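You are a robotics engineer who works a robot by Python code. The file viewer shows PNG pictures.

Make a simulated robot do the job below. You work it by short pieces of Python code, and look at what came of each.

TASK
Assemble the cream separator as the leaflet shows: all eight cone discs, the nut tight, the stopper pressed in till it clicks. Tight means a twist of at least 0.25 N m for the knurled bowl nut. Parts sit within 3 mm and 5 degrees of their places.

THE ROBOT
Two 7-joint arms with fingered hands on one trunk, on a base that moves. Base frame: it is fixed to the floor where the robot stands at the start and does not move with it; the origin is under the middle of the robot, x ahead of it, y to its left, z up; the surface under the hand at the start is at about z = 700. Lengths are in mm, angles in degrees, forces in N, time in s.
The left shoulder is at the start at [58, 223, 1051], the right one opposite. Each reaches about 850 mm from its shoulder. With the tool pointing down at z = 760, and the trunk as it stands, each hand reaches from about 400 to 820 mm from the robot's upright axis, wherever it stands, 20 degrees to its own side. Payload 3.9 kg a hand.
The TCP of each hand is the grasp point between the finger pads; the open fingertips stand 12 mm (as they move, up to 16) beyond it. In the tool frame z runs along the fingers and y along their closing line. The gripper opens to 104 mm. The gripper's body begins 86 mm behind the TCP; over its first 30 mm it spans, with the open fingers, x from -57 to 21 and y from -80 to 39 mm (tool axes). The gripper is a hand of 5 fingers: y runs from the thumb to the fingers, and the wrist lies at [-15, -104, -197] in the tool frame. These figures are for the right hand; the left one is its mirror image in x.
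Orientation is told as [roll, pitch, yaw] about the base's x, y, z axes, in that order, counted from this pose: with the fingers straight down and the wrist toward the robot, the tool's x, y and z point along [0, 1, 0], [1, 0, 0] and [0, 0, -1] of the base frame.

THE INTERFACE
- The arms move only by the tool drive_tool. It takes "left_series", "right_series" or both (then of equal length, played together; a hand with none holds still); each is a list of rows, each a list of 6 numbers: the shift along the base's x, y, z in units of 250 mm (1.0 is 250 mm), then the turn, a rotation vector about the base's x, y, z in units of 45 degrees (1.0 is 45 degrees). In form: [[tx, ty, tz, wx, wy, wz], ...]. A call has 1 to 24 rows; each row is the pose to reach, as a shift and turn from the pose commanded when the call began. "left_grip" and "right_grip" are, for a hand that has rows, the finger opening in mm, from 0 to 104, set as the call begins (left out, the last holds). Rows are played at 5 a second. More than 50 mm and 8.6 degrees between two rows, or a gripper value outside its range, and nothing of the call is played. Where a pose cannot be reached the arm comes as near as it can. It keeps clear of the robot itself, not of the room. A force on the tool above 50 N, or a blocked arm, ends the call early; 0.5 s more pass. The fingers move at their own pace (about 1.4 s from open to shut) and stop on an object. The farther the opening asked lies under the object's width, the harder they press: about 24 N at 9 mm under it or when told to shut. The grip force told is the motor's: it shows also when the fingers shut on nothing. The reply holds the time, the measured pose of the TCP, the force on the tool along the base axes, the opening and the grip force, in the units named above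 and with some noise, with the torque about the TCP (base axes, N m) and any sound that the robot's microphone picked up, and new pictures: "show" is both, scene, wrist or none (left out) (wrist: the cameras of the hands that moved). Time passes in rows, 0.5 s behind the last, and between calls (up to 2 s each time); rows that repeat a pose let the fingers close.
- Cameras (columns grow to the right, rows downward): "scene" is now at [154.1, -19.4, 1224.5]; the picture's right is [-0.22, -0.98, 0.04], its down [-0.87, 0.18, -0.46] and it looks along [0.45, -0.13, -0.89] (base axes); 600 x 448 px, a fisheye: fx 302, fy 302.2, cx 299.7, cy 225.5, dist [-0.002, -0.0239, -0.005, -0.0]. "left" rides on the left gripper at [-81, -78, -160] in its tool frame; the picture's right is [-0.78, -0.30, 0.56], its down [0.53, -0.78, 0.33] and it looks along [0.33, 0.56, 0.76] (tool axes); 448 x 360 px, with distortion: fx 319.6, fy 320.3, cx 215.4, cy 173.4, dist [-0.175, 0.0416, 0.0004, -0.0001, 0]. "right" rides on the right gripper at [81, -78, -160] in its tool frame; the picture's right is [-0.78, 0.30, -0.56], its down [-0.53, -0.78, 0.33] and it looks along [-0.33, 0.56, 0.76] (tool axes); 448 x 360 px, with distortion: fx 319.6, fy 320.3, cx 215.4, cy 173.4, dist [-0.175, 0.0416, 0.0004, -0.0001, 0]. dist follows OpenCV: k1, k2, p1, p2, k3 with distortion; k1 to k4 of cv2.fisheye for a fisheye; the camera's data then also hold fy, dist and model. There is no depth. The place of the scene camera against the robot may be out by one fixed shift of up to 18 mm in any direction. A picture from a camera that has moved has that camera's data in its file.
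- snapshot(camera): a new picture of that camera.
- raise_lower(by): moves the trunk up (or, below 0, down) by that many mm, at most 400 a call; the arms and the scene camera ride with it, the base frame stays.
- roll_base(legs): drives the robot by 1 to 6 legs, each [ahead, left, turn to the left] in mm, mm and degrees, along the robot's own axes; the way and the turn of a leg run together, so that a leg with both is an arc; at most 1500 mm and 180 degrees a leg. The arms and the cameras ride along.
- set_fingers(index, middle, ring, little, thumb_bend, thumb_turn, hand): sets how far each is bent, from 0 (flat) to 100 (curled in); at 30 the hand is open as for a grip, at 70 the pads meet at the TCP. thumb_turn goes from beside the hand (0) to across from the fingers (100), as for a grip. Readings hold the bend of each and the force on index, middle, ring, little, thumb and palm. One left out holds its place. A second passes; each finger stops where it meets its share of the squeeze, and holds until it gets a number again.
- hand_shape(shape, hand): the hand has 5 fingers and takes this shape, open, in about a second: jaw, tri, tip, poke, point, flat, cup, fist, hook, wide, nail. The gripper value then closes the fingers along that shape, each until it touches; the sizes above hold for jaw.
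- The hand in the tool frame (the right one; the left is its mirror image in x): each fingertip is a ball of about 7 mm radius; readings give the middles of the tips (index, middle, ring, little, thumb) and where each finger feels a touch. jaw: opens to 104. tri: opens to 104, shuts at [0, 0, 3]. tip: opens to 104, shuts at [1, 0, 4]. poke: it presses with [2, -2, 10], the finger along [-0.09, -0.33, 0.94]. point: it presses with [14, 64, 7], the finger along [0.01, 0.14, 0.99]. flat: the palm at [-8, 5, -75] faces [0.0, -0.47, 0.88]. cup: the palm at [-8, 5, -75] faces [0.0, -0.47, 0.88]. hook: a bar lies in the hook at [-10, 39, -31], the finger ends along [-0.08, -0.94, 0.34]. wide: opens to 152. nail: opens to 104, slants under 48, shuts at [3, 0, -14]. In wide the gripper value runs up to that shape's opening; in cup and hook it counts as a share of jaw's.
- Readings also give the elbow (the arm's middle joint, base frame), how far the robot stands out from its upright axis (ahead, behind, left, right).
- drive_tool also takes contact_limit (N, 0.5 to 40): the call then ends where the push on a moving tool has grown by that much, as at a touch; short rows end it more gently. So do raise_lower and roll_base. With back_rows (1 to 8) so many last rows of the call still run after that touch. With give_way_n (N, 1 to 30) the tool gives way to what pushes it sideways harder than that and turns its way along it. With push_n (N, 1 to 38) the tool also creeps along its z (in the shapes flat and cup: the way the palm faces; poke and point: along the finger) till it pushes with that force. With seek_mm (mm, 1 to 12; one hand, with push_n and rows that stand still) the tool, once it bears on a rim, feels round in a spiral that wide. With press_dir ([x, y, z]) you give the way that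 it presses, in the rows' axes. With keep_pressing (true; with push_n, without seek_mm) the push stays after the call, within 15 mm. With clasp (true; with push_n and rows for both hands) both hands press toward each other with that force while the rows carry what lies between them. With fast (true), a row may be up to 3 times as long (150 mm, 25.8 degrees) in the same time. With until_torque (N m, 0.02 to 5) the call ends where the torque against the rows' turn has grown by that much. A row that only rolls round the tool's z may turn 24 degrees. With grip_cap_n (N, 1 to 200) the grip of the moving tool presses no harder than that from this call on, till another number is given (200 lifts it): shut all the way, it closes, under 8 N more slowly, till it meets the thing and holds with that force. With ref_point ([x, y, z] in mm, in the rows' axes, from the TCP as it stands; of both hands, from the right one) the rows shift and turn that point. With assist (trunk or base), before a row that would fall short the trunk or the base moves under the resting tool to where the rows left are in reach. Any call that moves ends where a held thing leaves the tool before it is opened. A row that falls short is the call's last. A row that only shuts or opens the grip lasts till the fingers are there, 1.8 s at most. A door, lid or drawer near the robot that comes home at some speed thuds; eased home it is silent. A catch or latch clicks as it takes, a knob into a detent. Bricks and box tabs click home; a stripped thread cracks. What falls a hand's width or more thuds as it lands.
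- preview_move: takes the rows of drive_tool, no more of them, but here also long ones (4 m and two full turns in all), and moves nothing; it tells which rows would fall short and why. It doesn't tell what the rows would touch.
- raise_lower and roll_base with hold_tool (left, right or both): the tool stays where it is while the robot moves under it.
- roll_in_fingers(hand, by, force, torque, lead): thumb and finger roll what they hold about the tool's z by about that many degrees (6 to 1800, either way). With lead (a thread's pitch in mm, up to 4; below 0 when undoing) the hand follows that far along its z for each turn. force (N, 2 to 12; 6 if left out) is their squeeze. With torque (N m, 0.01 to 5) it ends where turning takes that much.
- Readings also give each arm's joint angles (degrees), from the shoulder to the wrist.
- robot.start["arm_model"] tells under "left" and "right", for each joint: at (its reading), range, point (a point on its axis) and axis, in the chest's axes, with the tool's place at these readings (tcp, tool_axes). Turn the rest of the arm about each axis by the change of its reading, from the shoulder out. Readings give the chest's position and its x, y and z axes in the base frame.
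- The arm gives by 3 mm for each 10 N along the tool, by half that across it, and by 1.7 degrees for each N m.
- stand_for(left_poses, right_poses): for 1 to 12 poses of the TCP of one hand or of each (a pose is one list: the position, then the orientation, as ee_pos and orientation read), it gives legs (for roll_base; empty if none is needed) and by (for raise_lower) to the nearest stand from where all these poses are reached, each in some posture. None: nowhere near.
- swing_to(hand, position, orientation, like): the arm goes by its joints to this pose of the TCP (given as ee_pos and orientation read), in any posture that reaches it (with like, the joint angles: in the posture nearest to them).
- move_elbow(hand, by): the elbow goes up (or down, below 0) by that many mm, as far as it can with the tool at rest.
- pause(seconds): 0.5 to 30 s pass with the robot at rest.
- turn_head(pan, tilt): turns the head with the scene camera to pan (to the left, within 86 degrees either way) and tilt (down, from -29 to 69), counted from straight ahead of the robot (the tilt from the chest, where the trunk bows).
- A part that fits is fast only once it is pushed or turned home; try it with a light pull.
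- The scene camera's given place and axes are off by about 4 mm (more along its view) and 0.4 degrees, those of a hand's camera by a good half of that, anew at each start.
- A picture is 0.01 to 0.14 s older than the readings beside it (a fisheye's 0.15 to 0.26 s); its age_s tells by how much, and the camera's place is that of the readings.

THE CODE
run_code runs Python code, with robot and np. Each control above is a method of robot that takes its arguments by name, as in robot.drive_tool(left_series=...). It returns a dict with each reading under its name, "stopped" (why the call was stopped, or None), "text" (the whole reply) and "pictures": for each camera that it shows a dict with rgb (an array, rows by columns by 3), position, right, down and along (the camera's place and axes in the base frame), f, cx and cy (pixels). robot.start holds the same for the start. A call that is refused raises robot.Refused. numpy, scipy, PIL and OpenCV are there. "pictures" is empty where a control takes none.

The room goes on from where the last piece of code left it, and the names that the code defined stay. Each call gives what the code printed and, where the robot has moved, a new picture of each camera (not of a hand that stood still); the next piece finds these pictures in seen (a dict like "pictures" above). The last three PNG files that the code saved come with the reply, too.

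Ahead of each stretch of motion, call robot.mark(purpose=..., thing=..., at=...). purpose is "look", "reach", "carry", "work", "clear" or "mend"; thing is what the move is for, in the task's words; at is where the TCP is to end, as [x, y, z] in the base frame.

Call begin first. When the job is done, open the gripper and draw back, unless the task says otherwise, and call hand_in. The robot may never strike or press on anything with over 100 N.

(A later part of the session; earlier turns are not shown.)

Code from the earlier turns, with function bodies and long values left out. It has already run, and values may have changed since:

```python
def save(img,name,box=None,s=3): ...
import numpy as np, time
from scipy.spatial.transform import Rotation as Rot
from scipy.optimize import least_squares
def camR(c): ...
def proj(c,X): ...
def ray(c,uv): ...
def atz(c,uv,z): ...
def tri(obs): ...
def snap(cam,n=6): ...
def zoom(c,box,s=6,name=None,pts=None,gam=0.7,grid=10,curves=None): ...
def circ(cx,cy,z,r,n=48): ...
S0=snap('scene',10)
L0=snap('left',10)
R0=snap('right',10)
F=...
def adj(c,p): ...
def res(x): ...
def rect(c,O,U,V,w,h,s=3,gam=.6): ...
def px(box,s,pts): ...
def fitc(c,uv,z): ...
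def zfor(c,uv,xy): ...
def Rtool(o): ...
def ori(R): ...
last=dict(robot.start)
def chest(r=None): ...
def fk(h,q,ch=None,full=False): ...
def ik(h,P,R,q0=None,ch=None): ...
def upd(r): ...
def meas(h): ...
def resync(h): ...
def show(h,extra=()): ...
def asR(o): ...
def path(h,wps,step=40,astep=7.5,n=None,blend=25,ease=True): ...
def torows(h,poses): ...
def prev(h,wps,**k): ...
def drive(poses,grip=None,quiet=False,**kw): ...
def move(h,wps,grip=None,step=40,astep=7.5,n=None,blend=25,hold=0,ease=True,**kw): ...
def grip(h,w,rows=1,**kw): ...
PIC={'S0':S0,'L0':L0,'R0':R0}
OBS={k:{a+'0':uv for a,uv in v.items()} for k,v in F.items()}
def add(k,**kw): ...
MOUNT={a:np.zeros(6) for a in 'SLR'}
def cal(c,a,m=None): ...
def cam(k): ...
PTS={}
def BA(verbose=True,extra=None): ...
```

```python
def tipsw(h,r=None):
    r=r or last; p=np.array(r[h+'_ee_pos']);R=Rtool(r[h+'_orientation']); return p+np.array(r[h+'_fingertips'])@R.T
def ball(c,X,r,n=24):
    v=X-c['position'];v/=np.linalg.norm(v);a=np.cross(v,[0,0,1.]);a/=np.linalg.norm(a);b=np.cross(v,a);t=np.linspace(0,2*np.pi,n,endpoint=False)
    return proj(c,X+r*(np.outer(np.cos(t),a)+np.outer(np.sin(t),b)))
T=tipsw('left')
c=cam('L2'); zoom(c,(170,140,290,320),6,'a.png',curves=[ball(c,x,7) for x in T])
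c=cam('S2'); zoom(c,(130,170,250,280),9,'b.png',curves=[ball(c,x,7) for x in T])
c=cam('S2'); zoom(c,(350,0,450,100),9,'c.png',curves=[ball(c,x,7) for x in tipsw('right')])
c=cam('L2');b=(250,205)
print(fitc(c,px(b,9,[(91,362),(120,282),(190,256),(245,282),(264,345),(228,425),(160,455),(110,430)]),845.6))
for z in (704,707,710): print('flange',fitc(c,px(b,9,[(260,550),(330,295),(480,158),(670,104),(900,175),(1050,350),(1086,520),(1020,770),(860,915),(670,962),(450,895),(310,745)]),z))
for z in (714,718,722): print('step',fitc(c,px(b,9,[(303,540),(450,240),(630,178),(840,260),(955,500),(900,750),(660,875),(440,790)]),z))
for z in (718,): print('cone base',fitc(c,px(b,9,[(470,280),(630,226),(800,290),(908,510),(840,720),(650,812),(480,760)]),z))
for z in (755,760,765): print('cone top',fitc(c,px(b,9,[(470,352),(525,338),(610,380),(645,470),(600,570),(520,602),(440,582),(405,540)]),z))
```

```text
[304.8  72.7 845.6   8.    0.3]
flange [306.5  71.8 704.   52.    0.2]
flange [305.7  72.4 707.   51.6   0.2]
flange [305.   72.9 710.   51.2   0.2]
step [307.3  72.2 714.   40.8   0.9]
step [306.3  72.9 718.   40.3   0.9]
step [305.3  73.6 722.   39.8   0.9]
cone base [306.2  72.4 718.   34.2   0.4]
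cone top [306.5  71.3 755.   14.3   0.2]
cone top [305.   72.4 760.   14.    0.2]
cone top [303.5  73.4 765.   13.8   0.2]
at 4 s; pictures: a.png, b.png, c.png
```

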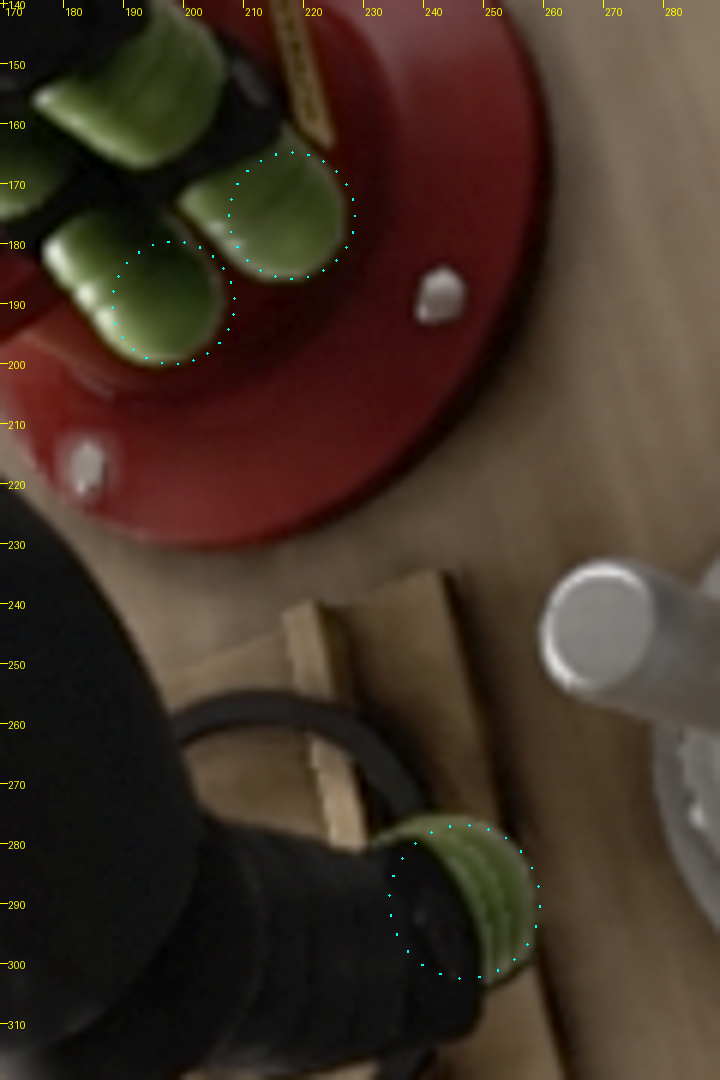

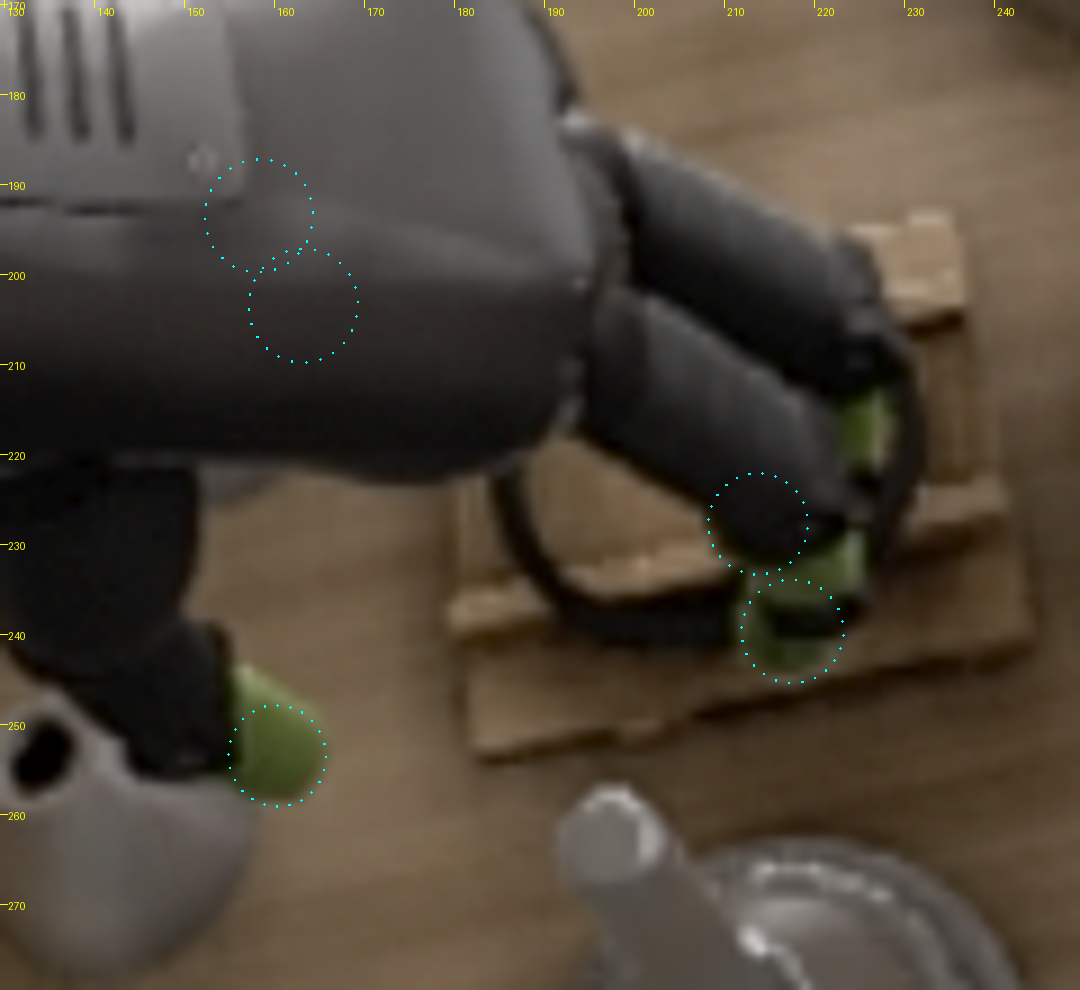

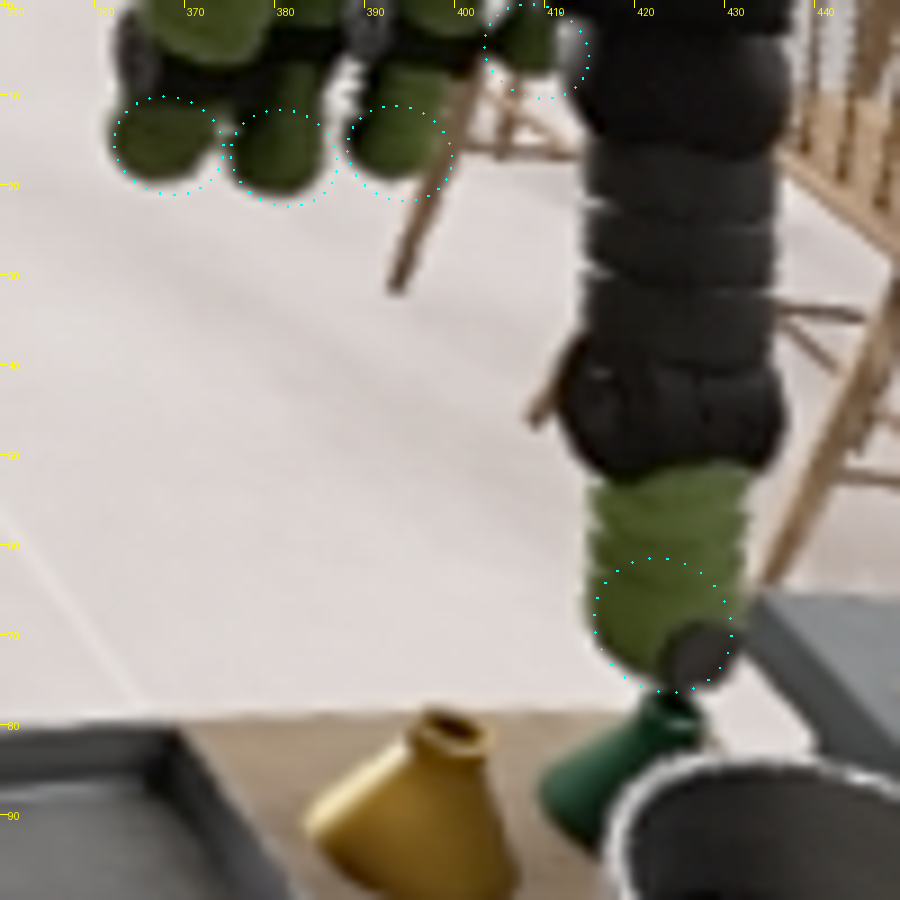

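```python
move('left',[((305,72.7,880),None),((305,72.7,792),None)],grip=44,step=35)
PIC['L3']=snap('left',4);PIC['S3']=snap('scene',3)
c=cam('L3');T=tipsw('left')
zoom(c,(140,130,360,330),6,'a.png',curves=[ball(c,x,7) for x in T[[0,1,4]]]+[proj(c,circ(305,72.7,z,r)) for z,r in[(709,51.4),(722,40),(760,14),(845.6,8)]])
zoom(c,(0,0,448,360),3,'b.png',grid=20)
```

```text
left t 5.9 pos [303.7, 71.2, 793.2] ori [0.0, 0.1, -80.3] F [0.7, 0.5, 1.1] T [0.0, -0.01, -0.03] w 43.8 gf 0.0 ff [0.0, 0.0, 0.0, 0.0, 0.0, 0.1] | stopped: None
   > left joints allow a turn about the tool's z of: [210.0, -10.0]
at 6 s; pictures: scene, left, a.png, b.png
```

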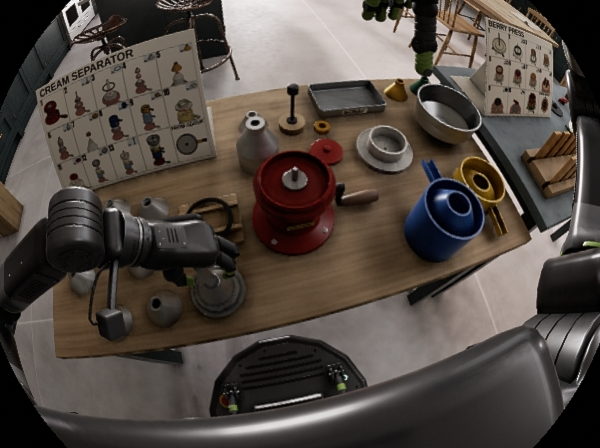

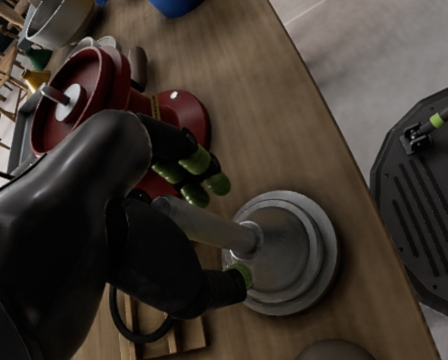

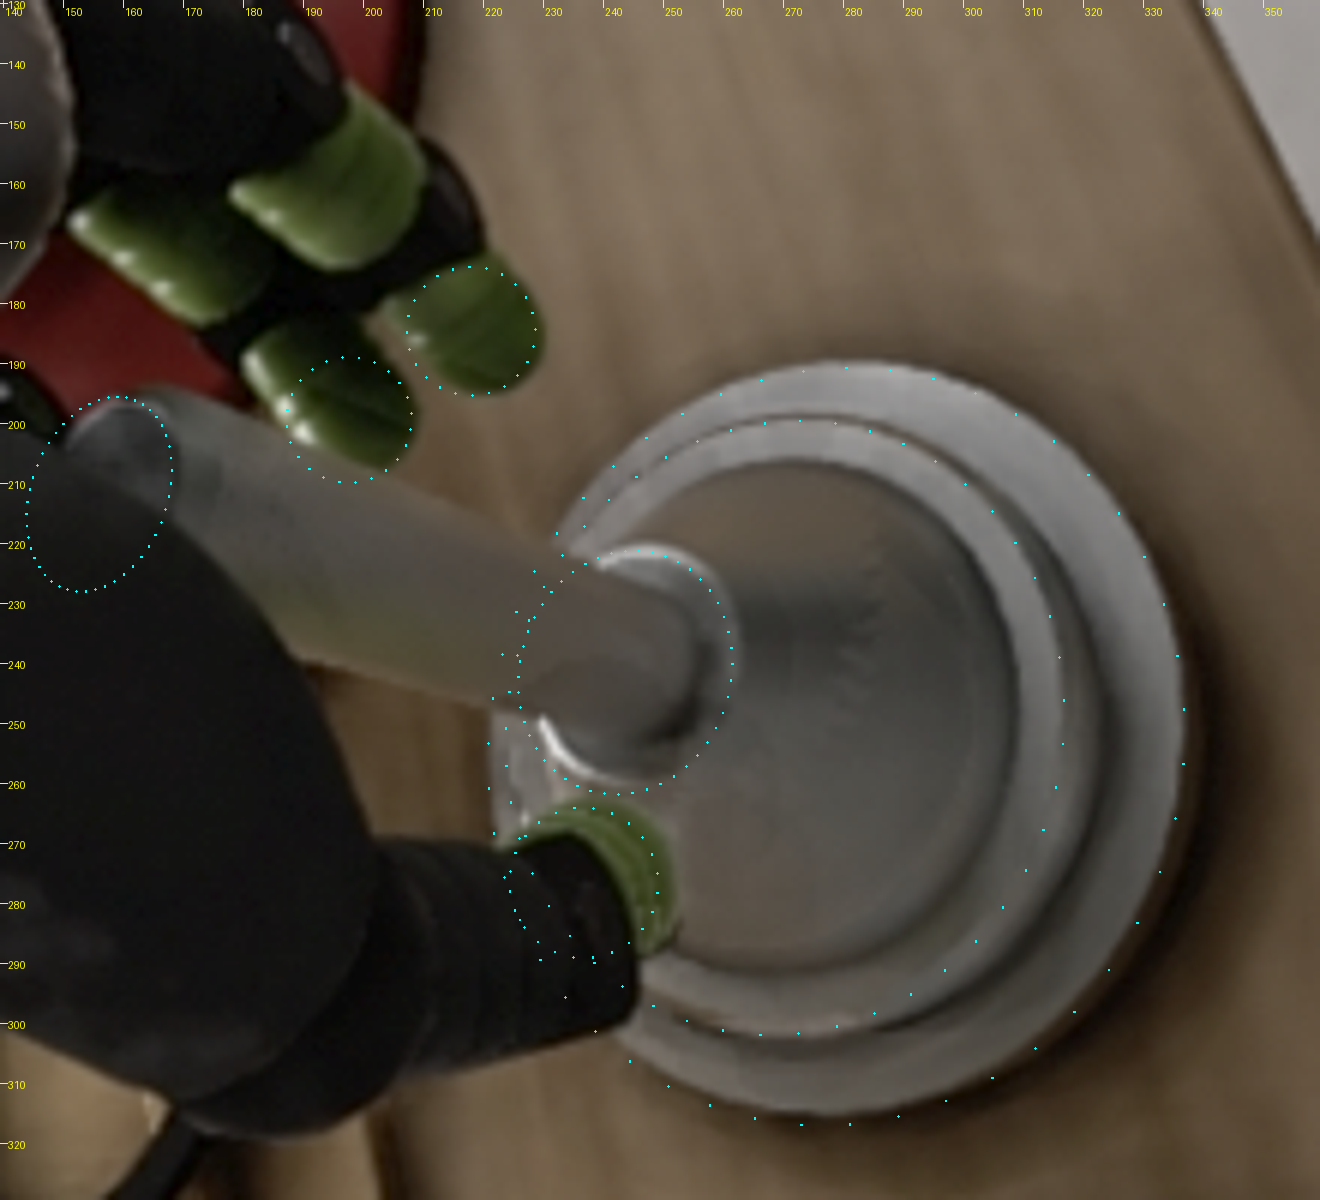

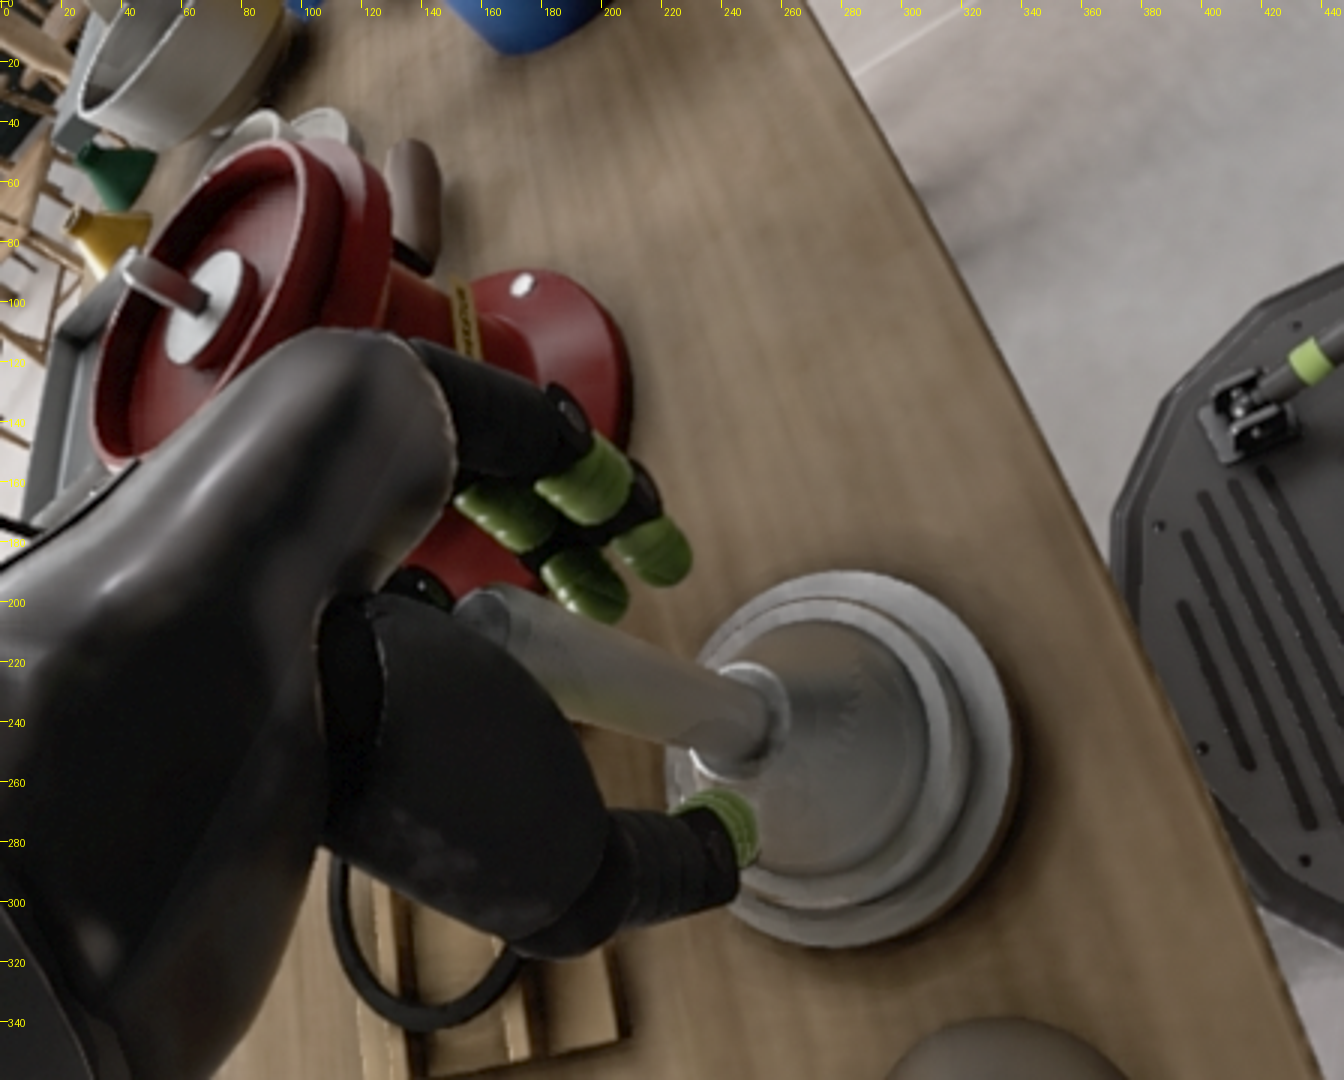

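```python
c=cam('L3'); x,y=425,-89.5
zoom(c,(15,35,160,165),9,'a.png',curves=[proj(c,circ(x,y,z,r)) for z,r in[(832,21),(859,4.5),(838,59)]])
c=cam('R0')
zoom(c,(0,160,145,290),9,'b.png',curves=[proj(c,circ(x,y,z,r)) for z,r in[(832,21),(859,4.5),(838,59)]])
```

```text
at 6 s; pictures: a.png, b.png
```

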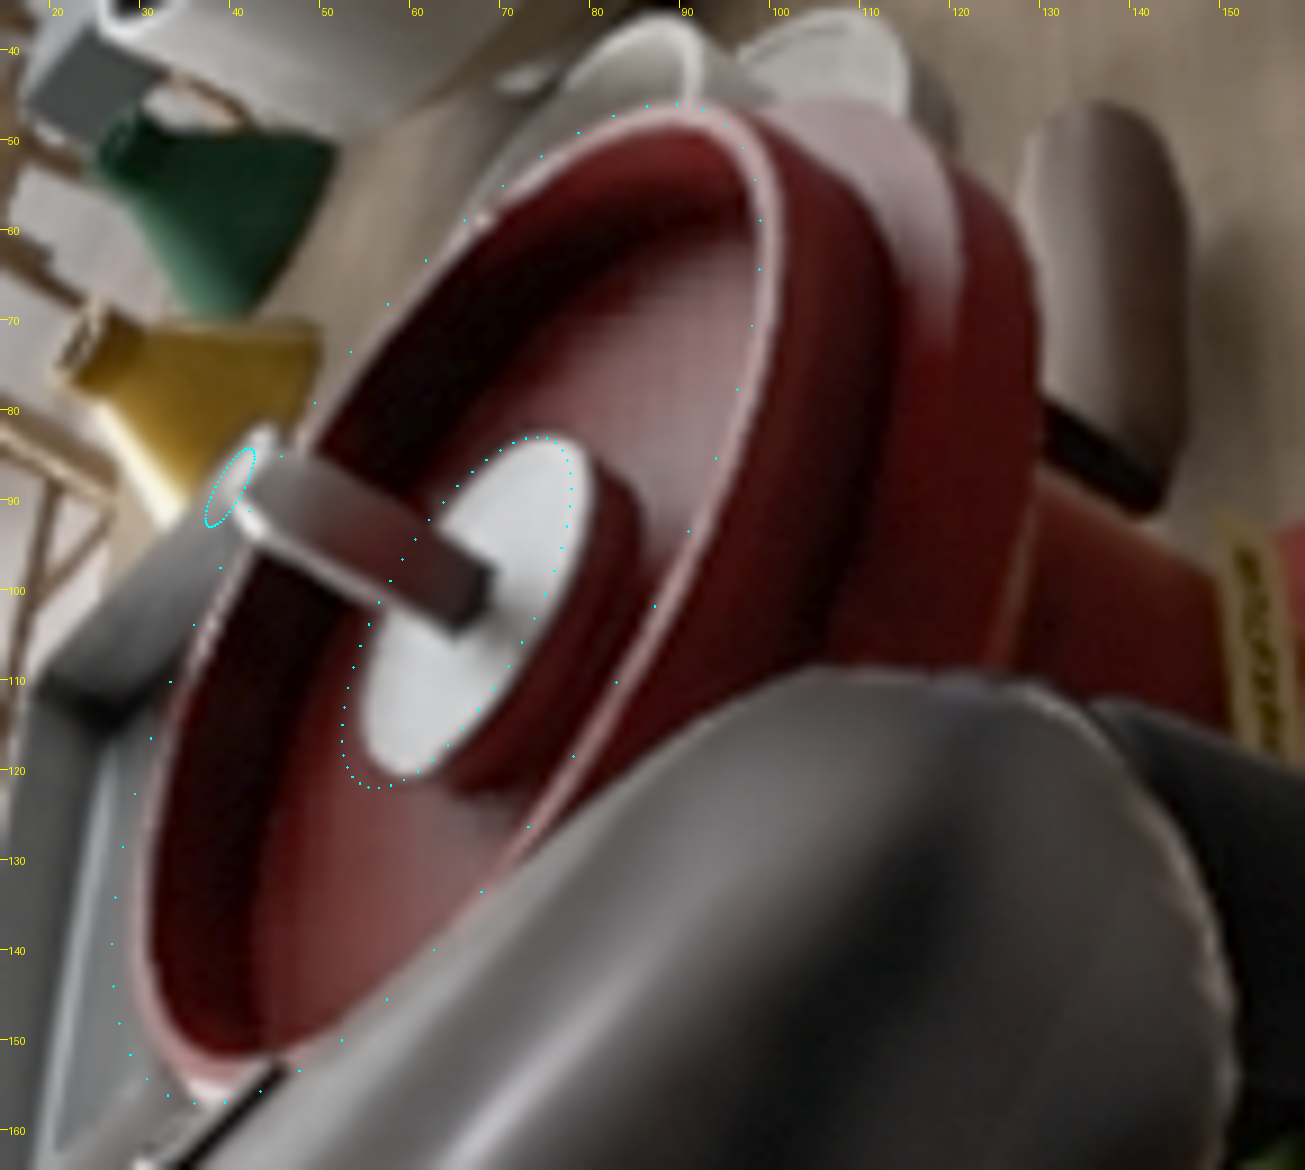

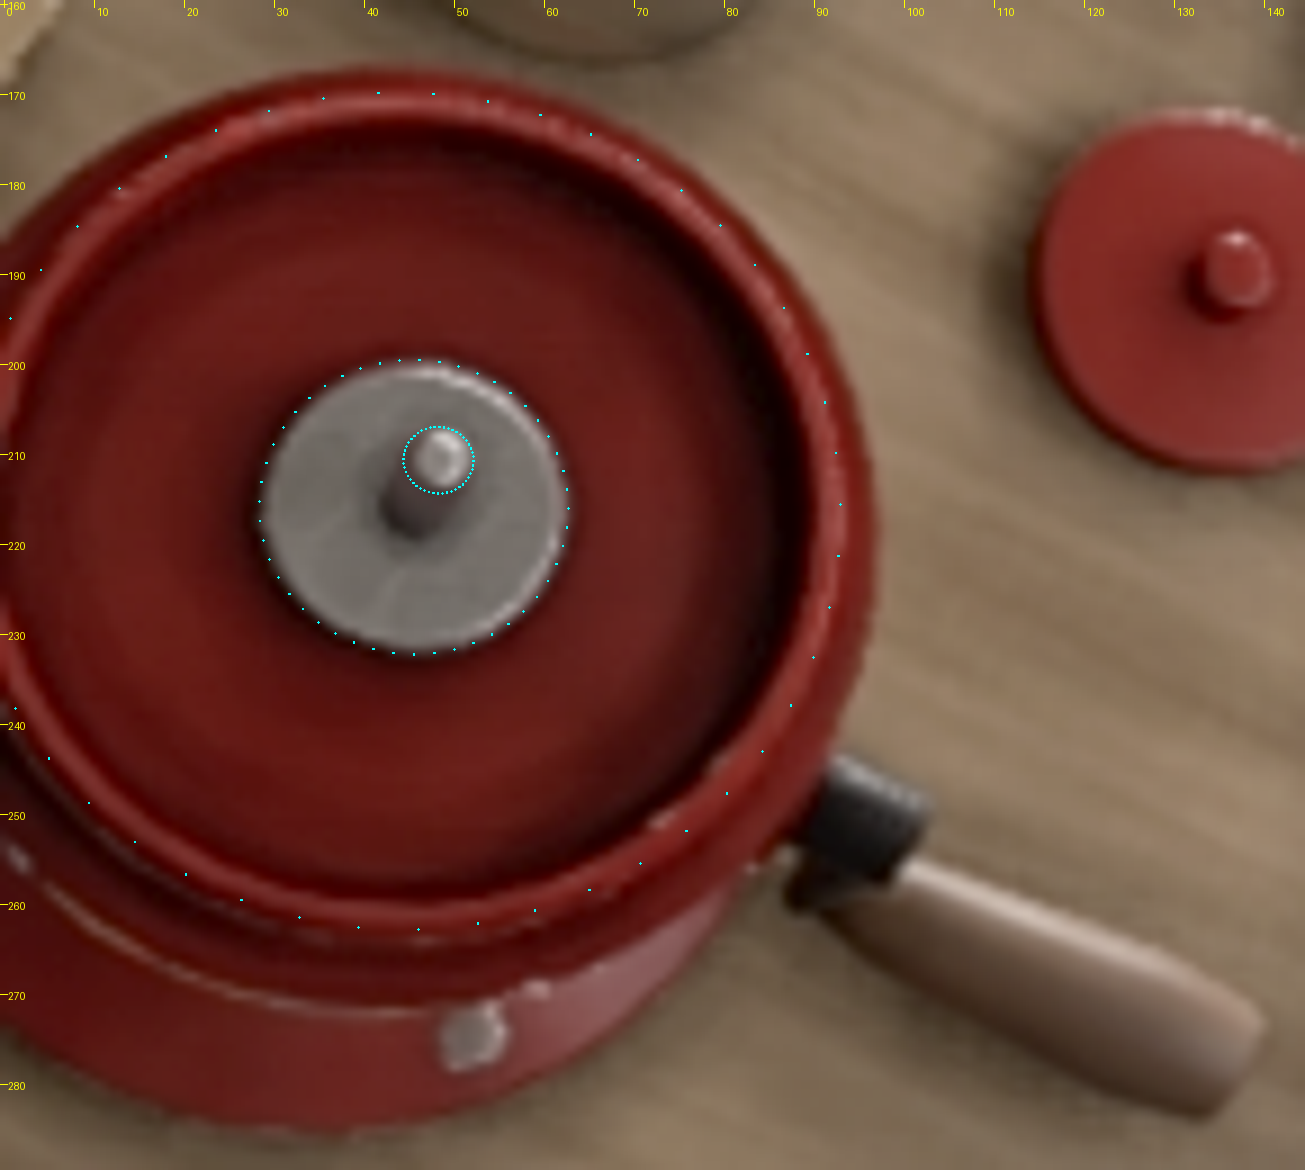

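```python
from scipy.ndimage import map_coordinates, gaussian_filter1d
def edges(c,cx,cy,z,r,w=3,pol=0,arange=(0,360),n=72,chan=None):
    """edge points near a level circle; pol=+1: brighter outside, -1: brighter inside, 0: any"""
    img=(c['rgb']/255.)**0.8
    a=np.radians(np.linspace(arange[0],arange[1],n,endpoint=False))
    f=lambda rr,aa:proj(c,np.c_[cx+rr*np.cos(aa),cy+rr*np.sin(aa),np.full(len(aa),z)])
    p=f(r,a);t=f(r,a+0.01)-p;t/=np.linalg.norm(t,axis=1)[:,None];nn=np.c_[t[:,1],-t[:,0]]
    nn*=np.sign(((f(r+1,a)-p)*nn).sum(1))[:,None]
    s=np.arange(-w-1,w+1.01,0.1);out=[];st=[]
    for i in range(n):
        q=p[i]+s[:,None]*nn[i]
        if q[:,0].min()<1 or q[:,1].min()<1 or q[:,0].max()>img.shape[1]-2 or q[:,1].max()>img.shape[0]-2: continue
        pr=np.mean([[map_coordinates(img[...,k],[(q+o*t[i])[:,1],(q+o*t[i])[:,0]],order=1) for k in range(3)] for o in(-1,0,1)],0)
        g=gaussian_filter1d(pr,5,axis=1,order=1)
        if chan is not None: gg=np.array(chan)@g
        elif pol==0: gg=np.linalg.norm(g,axis=0)
        else: gg=pol*g.mean(0)
        j=10+np.argmax(gg[10:-10])
        if j in(10,len(s)-11): continue
        out.append(q[j]);st.append(gg[j])
    return np.array(out),np.array(st)
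def edgefit(c,cx,cy,z,r,w=3,fixr=False,it=2,ret=False,**k):
    x=np.array([cx,cy,r],float)
    for i in range(it):
        uv,st=edges(c,x[0],x[1],z,x[2],w=w if i==0 else min(w,2),**k)
        P=atz(c,uv,z)[:,:2]; wt=np.sqrt(np.clip(st/np.median(st),0,1.2))
        J=np.linalg.norm(proj(c,np.c_[P+(P-x[:2])/x[2],np.full(len(P),z)])-uv,axis=1)
        f=lambda x:np.r_[(np.linalg.norm(P-x[:2],axis=1)-x[2])*J*wt,(x[2]-r)*(30 if fixr else 0.01)]
        s=least_squares(f,x,loss='cauchy',f_scale=0.4);x=s.x
    inl=(np.abs(s.fun[:-1])<0.7).sum()
    o=np.array([x[0],x[1],z,x[2],inl])
    return (o,uv) if ret else o
def addc(name,pk,cx,cy,z,r,**k):
    c=cam(pk);o=edgefit(c,cx,cy,z,r,**k);print(name,pk,o);OBS.setdefault(name,{})[pk]=tuple(proj(c,o[:3])[0]);return o
for pk in('R0','S0','L3'): addc('plate',pk,424.5,-89.5,831 if pk=='L3' else 832,20.7,pol=-1)
for pk in('L2','L3','S0'): addc('flange',pk,305,72.7,708,51.2,pol=-1)
for pk in('L2','L3'): addc('step',pk,305,72.7,722,40,pol=-1)
add('spindle',L3=(41.6,87.2)); add('bolt',L3=(173.5,94.5)); add('topdisc',L3=(23.2,73.0))
for pk in('L0','R0','S0'): addc('hood',pk,585,-44.6,819.5,18.8,pol=-1)
for pk in('L0','S0'): addc('ring',pk,441.8,74.6,726.6,48.3,pol=1)
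addc('ring','L2',441.8,74.6,726.6,48.3,pol=1)
del OBS['leaf']['L0']
BA()
```

```text
plate R0 [425.12 -89.76 832.    20.37  72.  ]
plate S0 [425.13 -89.88 832.    20.75  65.  ]
plate L3 [423.02 -90.07 831.    20.38  68.  ]
flange L2 [305.67  72.19 708.    51.16  71.  ]
flange L3 [304.98  71.38 708.    51.31  70.  ]
flange S0 [306.31  75.05 708.    50.7   64.  ]
step L2 [305.51  73.28 722.    39.6   46.  ]
step L3 [304.63  72.85 722.    39.85  47.  ]
hood L0 [585.24 -44.6  819.5   18.91  64.  ]
hood R0 [585.2  -45.04 819.5   18.94  69.  ]
hood S0 [584.81 -44.71 819.5   18.97  69.  ]
ring L0 [443.01  75.66 726.6   48.53  59.  ]
ring S0 [441.62  75.24 726.6   49.48  61.  ]
ring L2 [442.6   75.64 726.6   49.    50.  ]
{'S': array([ 5.53, 10.38, -5.78,  0.04, -0.05,  0.05]), 'L': array([-0.18,  2.05,  0.65,  0.02, -0.03,  0.03]), 'R': array([ 1.36,  1.44, -1.05, -0.  , -0.07,  0.15])} cost 14.204113262307139
hood [587.86 -46.56 815.24] [1.98 1.47 3.03]
disc8 [700.27 -47.12 742.74] [3.24 1.68 4.15]
stoptop [ 677.26 -140.12  828.21] [2.9  2.05 3.3 ]
stopbase [ 678.41 -140.71  725.85] [3.08 2.2  4.19]
nut [ 656.85 -211.67  715.37] [4.72 2.83 6.25]
float [ 576.93 -200.06  723.31] [3.37 2.53 5.38]
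spindle [425.68 -91.66 857.61] [1.06 1.51 1.79]
plate [425.69 -91.95 829.57] [1.06 1.55 1.87]
leaf [618.96  48.86 701.8 ] [2.38 1.33 3.4 ]
standc [501.17  14.92 711.74] [1.69 1.38 4.13]
standc2 [386.72 134.5  705.63] [0.97 0.85 3.52]
disc3 [500.63 200.52 740.37] [1.6  1.37 4.09]
ring [443.76  74.73 722.02] [1.17 1.06 3.15]
chamb [ 560.79 -342.23  715.15] [3.66 4.02 6.09]
chambrim [ 560.01 -341.05  747.3 ] [2.33 3.27 3.33]
bolt [ 377.51 -143.39  718.39] [1.07 1.9  2.37]
yellowhole [ 412.6  -537.14  747.19] [2.55 6.24 5.96]
tubetop [304.9   71.8  842.85] [1.13 1.09 2.83]
flange [303.43  72.54 712.04] [1.07 1.12 3.41]
bolt2 [373.04 -44.01 718.35] [1.49 1.8  3.54]
standc3 [496.82 138.36 708.49] [1.48 0.92 3.36]
standc4 [391.72  10.37 705.67] [1.78 1.52 3.95]
topdisc [ 772.97 -472.08  757.96] [5.16 5.35 3.72]
dot [633.78 109.95 747.08] [2.07 1.12 2.99]
step [304.17  73.16 722.94] [1.75 1.38 4.87]
  resid S0 standc4 [-0.12 -1.19]
at 6 s; pictures: none, as the robot has not moved
```

```python
grip('left',0)
show('left',['fingertips'])
PIC['L4']=snap('left',3);c=cam('L4')
print(edgefit(c,304,72.5,709,51.2,pol=-1),edgefit(cam('L3'),304,72.5,709,51.2,pol=-1))
zoom(c,(140,130,360,330),5,'a.png',curves=[proj(c,circ(304,72.5,z,r)) for z,r in[(709,51.4),(722,40),(758,14),(843,8)]])
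```

```text
left t 7.8 pos [303.7, 70.9, 793.5] ori [0.0, 0.1, -80.3] F [-0.3, -0.6, -0.1] T [-0.05, 0.0, -0.04] w 9.6 gf 16.9 ff [7.1, 9.0, 0.0, 0.0, 14.1, 0.0] | stopped: None
   > left_touch: [[-5.1, 5.5, 3.7], [6.4, 6.4, 3.4], -, -, [0.6, -10.3, 2.6]]
   > left joints allow a turn about the tool's z of: [210.0, -10.0]
left t 7.8 pos [303.7, 70.9, 793.5] ori [0.0, 0.1, -80.3] F [-0.3, -0.6, -0.1] T [-0.05, 0.0, -0.04] w 9.6 gf 16.9 ff [7.1, 9.0, 0.0, 0.0, 14.1, 0.0] | stopped: None
    fingertips [[-8.8, 7.5, 4.3], [9.5, 9.8, 4.3], [24.9, -6.3, -57.2], [36.4, -7.1, -63.5], [-0.5, -14.9, 2.7]]
   > left_touch: [[-5.1, 5.5, 3.7], [6.4, 6.4, 3.4], -, -, [0.6, -10.3, 2.6]]
   > left joints allow a turn about the tool's z of: [210.0, -10.0]
[303.93  71.8  709.    50.99  64.  ] [304.1   71.59 709.    51.01  70.  ]
at 8 s; pictures: scene, left, a.png
```

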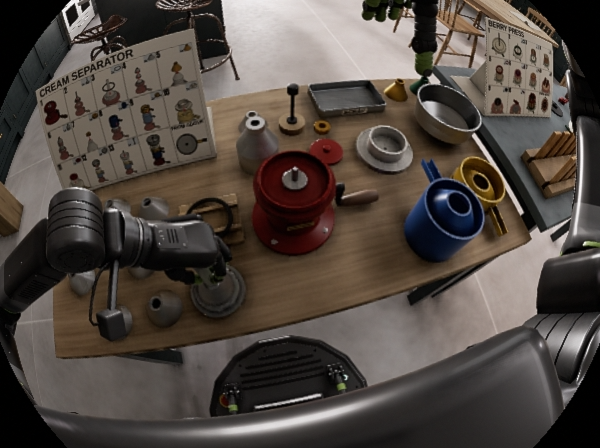

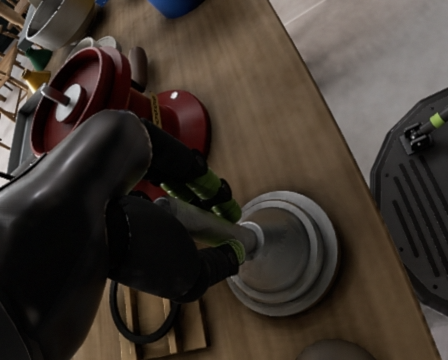

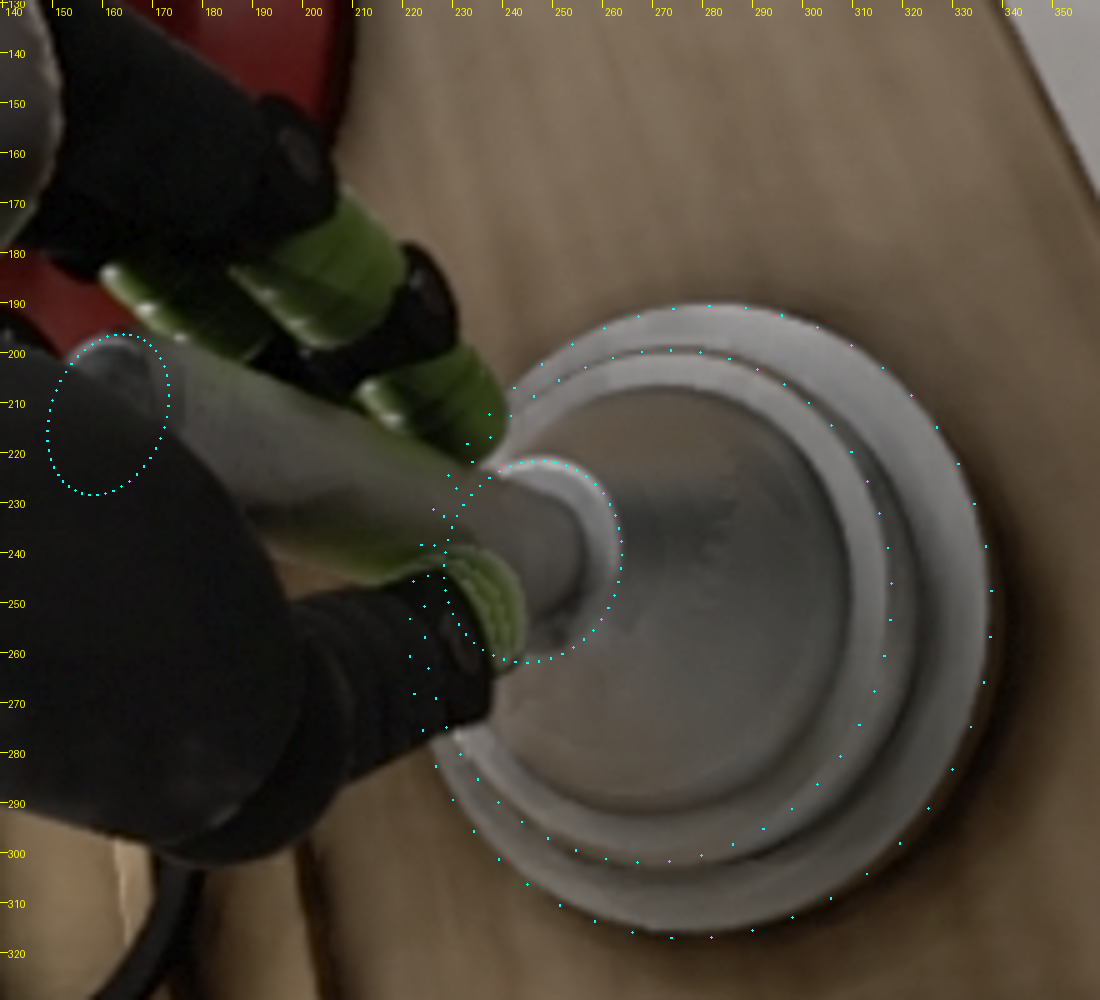

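```python
robot.mark(purpose='carry',thing='bowl base',at=[425.7,-92,923])
move('left',[((305,72,900),None),((335,32,975),None),((425.7,-92.5,975),(0,0,-80))],step=35,blend=30)
show('left',['fingertips','joint angles','chest position'])
PIC['L5']=snap('left',4);PIC['S5']=snap('scene',3);c=cam('L5')
p,R=meas('left')
o=edgefit(c,p[0],p[1]+1,p[2]-84.5,51.1,pol=0);print(o,p)
zoom(c,(160,130,400,360),5,'a.png',curves=[proj(c,circ(o[0],o[1],o[2],o[3])),proj(c,circ(425.7,-91.9,836,59))])
c=cam('S5');zoom(c,(220,70,370,230),7,'b.png',curves=[proj(c,circ(o[0],o[1],o[2],o[3])),proj(c,circ(425.7,-91.9,836,59))])
```

```text
left t 11.5 pos [422.6, -94.2, 976.1] ori [0.0, 0.1, -80.3] F [0.4, -0.5, -2.9] T [-0.04, 0.0, -0.01] w 6.1 gf 24.0 ff [9.5, 14.6, 0.0, 0.0, 22.6, 0.0] | stopped: None
   > left_touch: [[-7.1, 3.4, 3.6], [5.3, 5.6, 4.8], -, -, [-1.5, -10.7, 3.1]]
   > left joints allow a turn about the tool's z of: [110.0, -110.0]
left t 11.5 pos [422.6, -94.2, 976.1] ori [0.0, 0.1, -80.3] F [0.4, -0.5, -2.9] T [-0.04, 0.0, -0.01] w 6.1 gf 24.0 ff [9.5, 14.6, 0.0, 0.0, 22.6, 0.0] | stopped: None
    fingertips [[-10.5, 6.7, 4.5], [7.2, 10.4, 4.0], [24.5, -4.1, -65.3], [37.1, -5.6, -71.5], [-1.9, -13.5, 2.5]]
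    joint angles [92.8, 11.6, -59.0, 100.1, 84.5, -83.5, 5.1]
    chest position [20.8, -0.8, 1058.4]
   > left_touch: [[-7.1, 3.4, 3.6], [5.3, 5.6, 4.8], -, -, [-1.5, -10.7, 3.1]]
   > left joints allow a turn about the tool's z of: [110.0, -110.0]
[423.17 -91.47 891.6   49.99  47.  ] [422.6 -94.2 976.1]
at 11 s; pictures: scene, left, a.png, b.png
```

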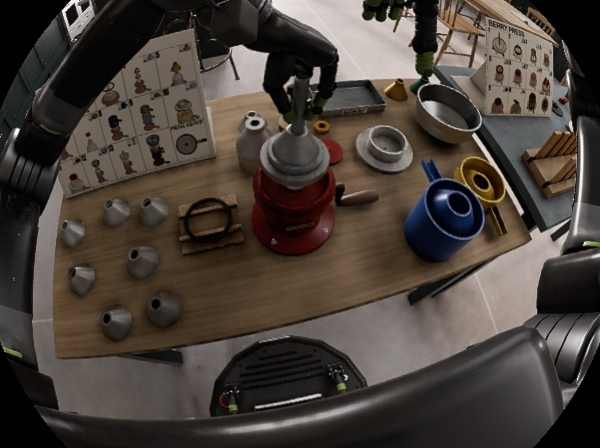

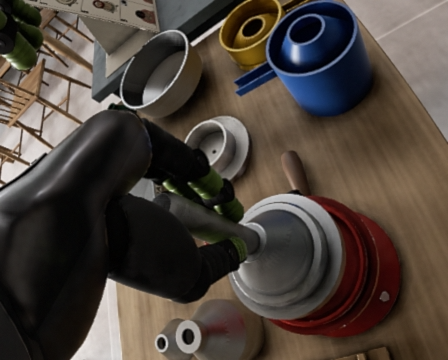

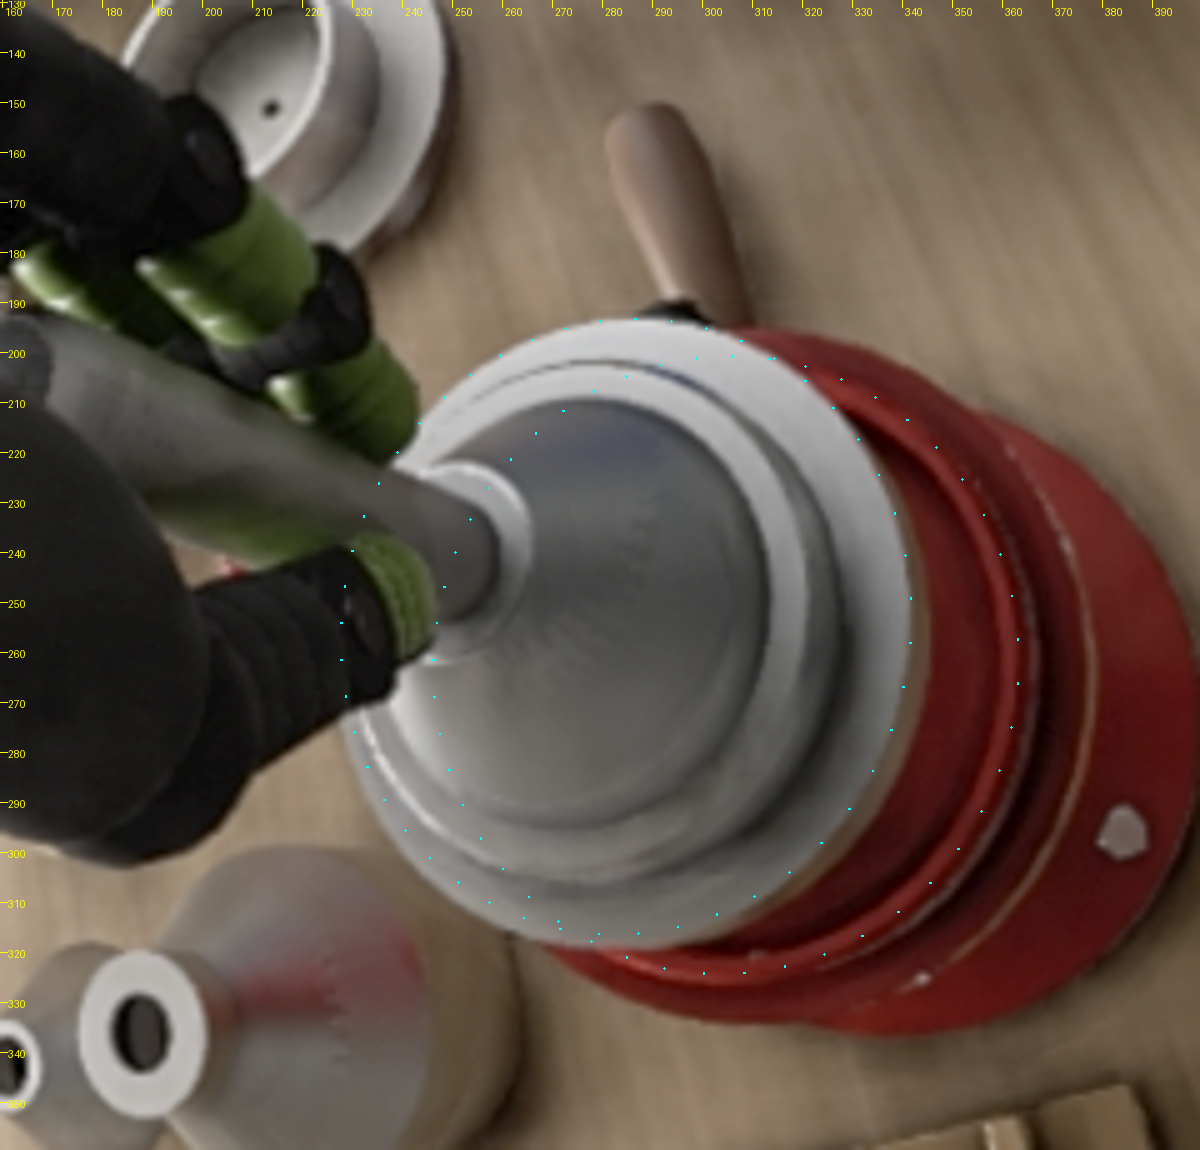

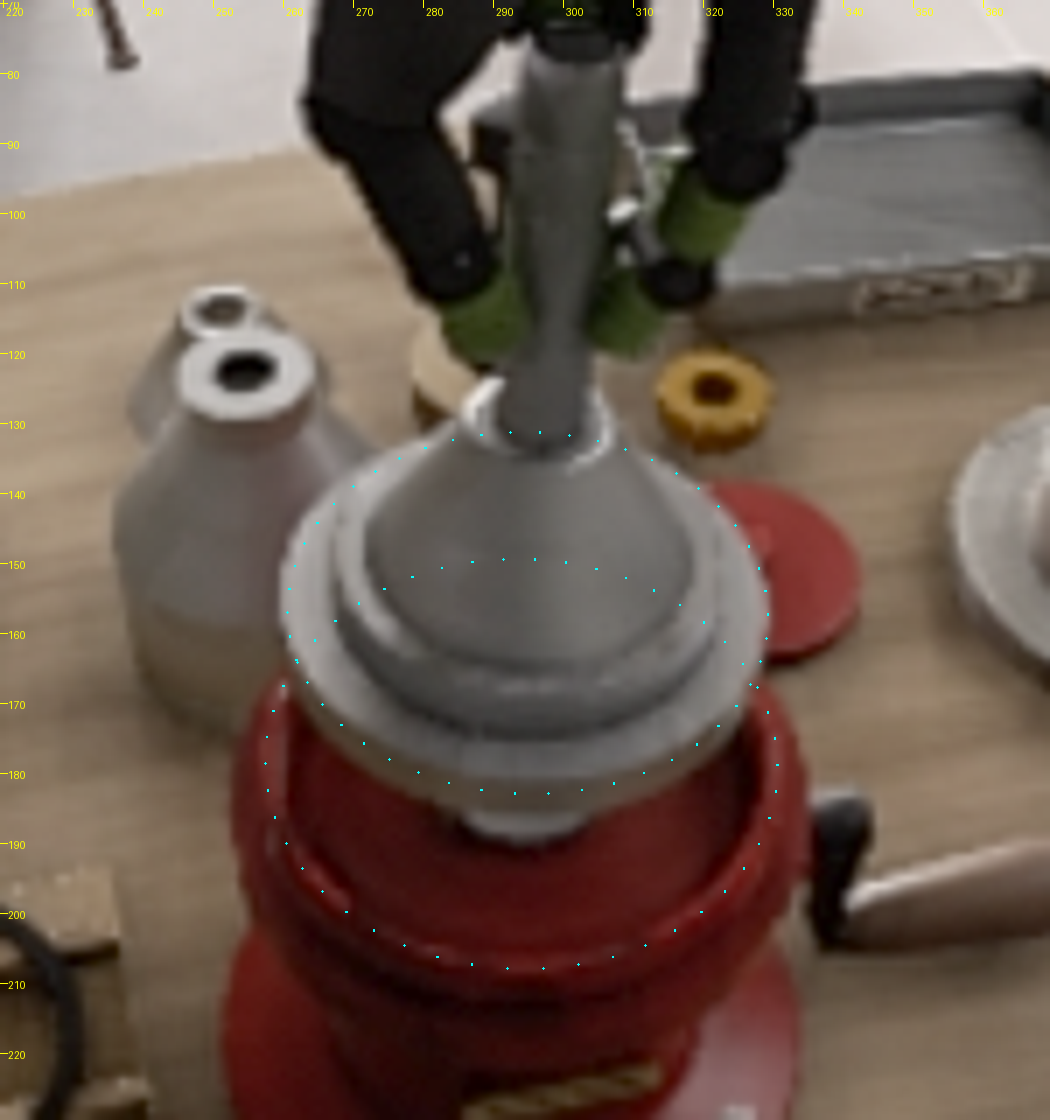

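```python
addc('hood','L5',587.8,-46.5,815.2,19,pol=-1)
add('chamb',L5=tuple(px((160,130),5,[(271,108)])[0])); add('bolt2',L5=tuple(px((160,130),5,[(1122,832)])[0]))
addc('chambrim','L5',560,-341,747.3,43,pol=0,w=4)
for pk,ar in (('R0',(0,360)),('S0',(0,360)),('L3',(200,470)),('L5',(80,280)),('L2',(190,330))):
    o=edgefit(cam(pk),425.7,-91.9,836,56,pol=1,arange=ar,w=2.5);print('rim inner',pk,o)
    o=edgefit(cam(pk),425.7,-91.9,836,59.5,pol=-1,arange=ar,w=2.5);print('rim outer',pk,o)
BA()
c=cam('L5')
zoom(c,(110,0,400,160),4,'a.png')
```

```text
hood L5 [589.17 -46.33 815.2   19.24  72.  ]
chambrim L5 [ 562.93 -341.07  747.3    44.05   51.  ]
rim inner R0 [425.55 -91.53 836.    55.85  61.  ]
rim outer R0 [426.08 -91.97 836.    59.21  56.  ]
rim inner S0 [425.25 -91.82 836.    55.49  71.  ]
rim outer S0 [426.19 -92.2  836.    60.06  59.  ]
rim inner L3 [423.6  -90.43 836.    55.4   72.  ]
rim outer L3 [425.71 -92.61 836.    58.64  53.  ]
rim inner L5 [425.21 -90.97 836.    55.29  61.  ]
rim outer L5 [426.08 -91.55 836.    58.88  53.  ]
rim inner L2 [426.55 -91.1  836.    56.23  57.  ]
rim outer L2 [428.38 -91.1  836.    60.91  58.  ]
{'S': array([ 5.9 , 10.24, -5.92,  0.03, -0.1 ,  0.15]), 'L': array([-0.07,  1.73,  1.06,  0.02, -0.05,  0.11]), 'R': array([ 1.75,  1.34, -1.06, -0.02, -0.12,  0.22])} cost 16.177816697841735
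hood [588.84 -46.96 814.4 ] [1.76 0.99 2.77]
disc8 [701.69 -47.62 741.53] [2.91 1.28 3.84]
stoptop [ 678.64 -140.76  827.4 ] [2.58 1.6  3.09]
stopbase [ 679.91 -141.51  724.64] [2.71 1.68 3.86]
nut [ 658.23 -212.69  714.45] [4.53 2.28 6.07]
float [ 578.   -201.09  722.53] [3.21 1.97 5.2 ]
spindle [426.24 -92.37 857.04] [0.94 1.07 1.65]
plate [426.26 -92.71 828.93] [0.95 1.08 1.69]
leaf [620.16  48.51 700.16] [2.07 1.07 2.85]
standc [502.04  14.33 710.3 ] [1.49 1.05 3.75]
standc2 [387.17 134.12 703.86] [0.88 0.72 2.82]
disc3 [501.32 200.48 738.69] [1.46 1.34 3.68]
ring [444.42  74.24 720.47] [1.01 0.82 2.56]
chamb [ 560.84 -342.79  716.76] [2.67 3.2  4.89]
chambrim [ 562.42 -342.83  745.68] [1.9  2.38 3.06]
bolt [ 378.04 -144.49  717.41] [0.96 1.29 2.  ]
yellowhole [ 413.41 -538.52  747.53] [2.38 5.66 5.82]
tubetop [305.05  71.24 842.08] [1.09 0.89 2.55]
flange [303.57  71.86 710.8 ] [1.03 0.88 2.99]
bolt2 [373.75 -45.17 716.6 ] [0.89 0.9  2.27]
standc3 [497.57 138.12 706.81] [1.28 0.81 2.74]
standc4 [392.2    9.61 704.25] [1.74 1.2  3.55]
topdisc [ 775.68 -474.27  756.62] [4.75 4.7  3.47]
dot [634.9  109.83 745.6 ] [1.71 0.95 2.46]
step [304.17  72.6  722.14] [1.71 1.26 4.76]
  resid S0 standc4 [-0.12 -1.15]
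at 11 s; pictures: a.png
```

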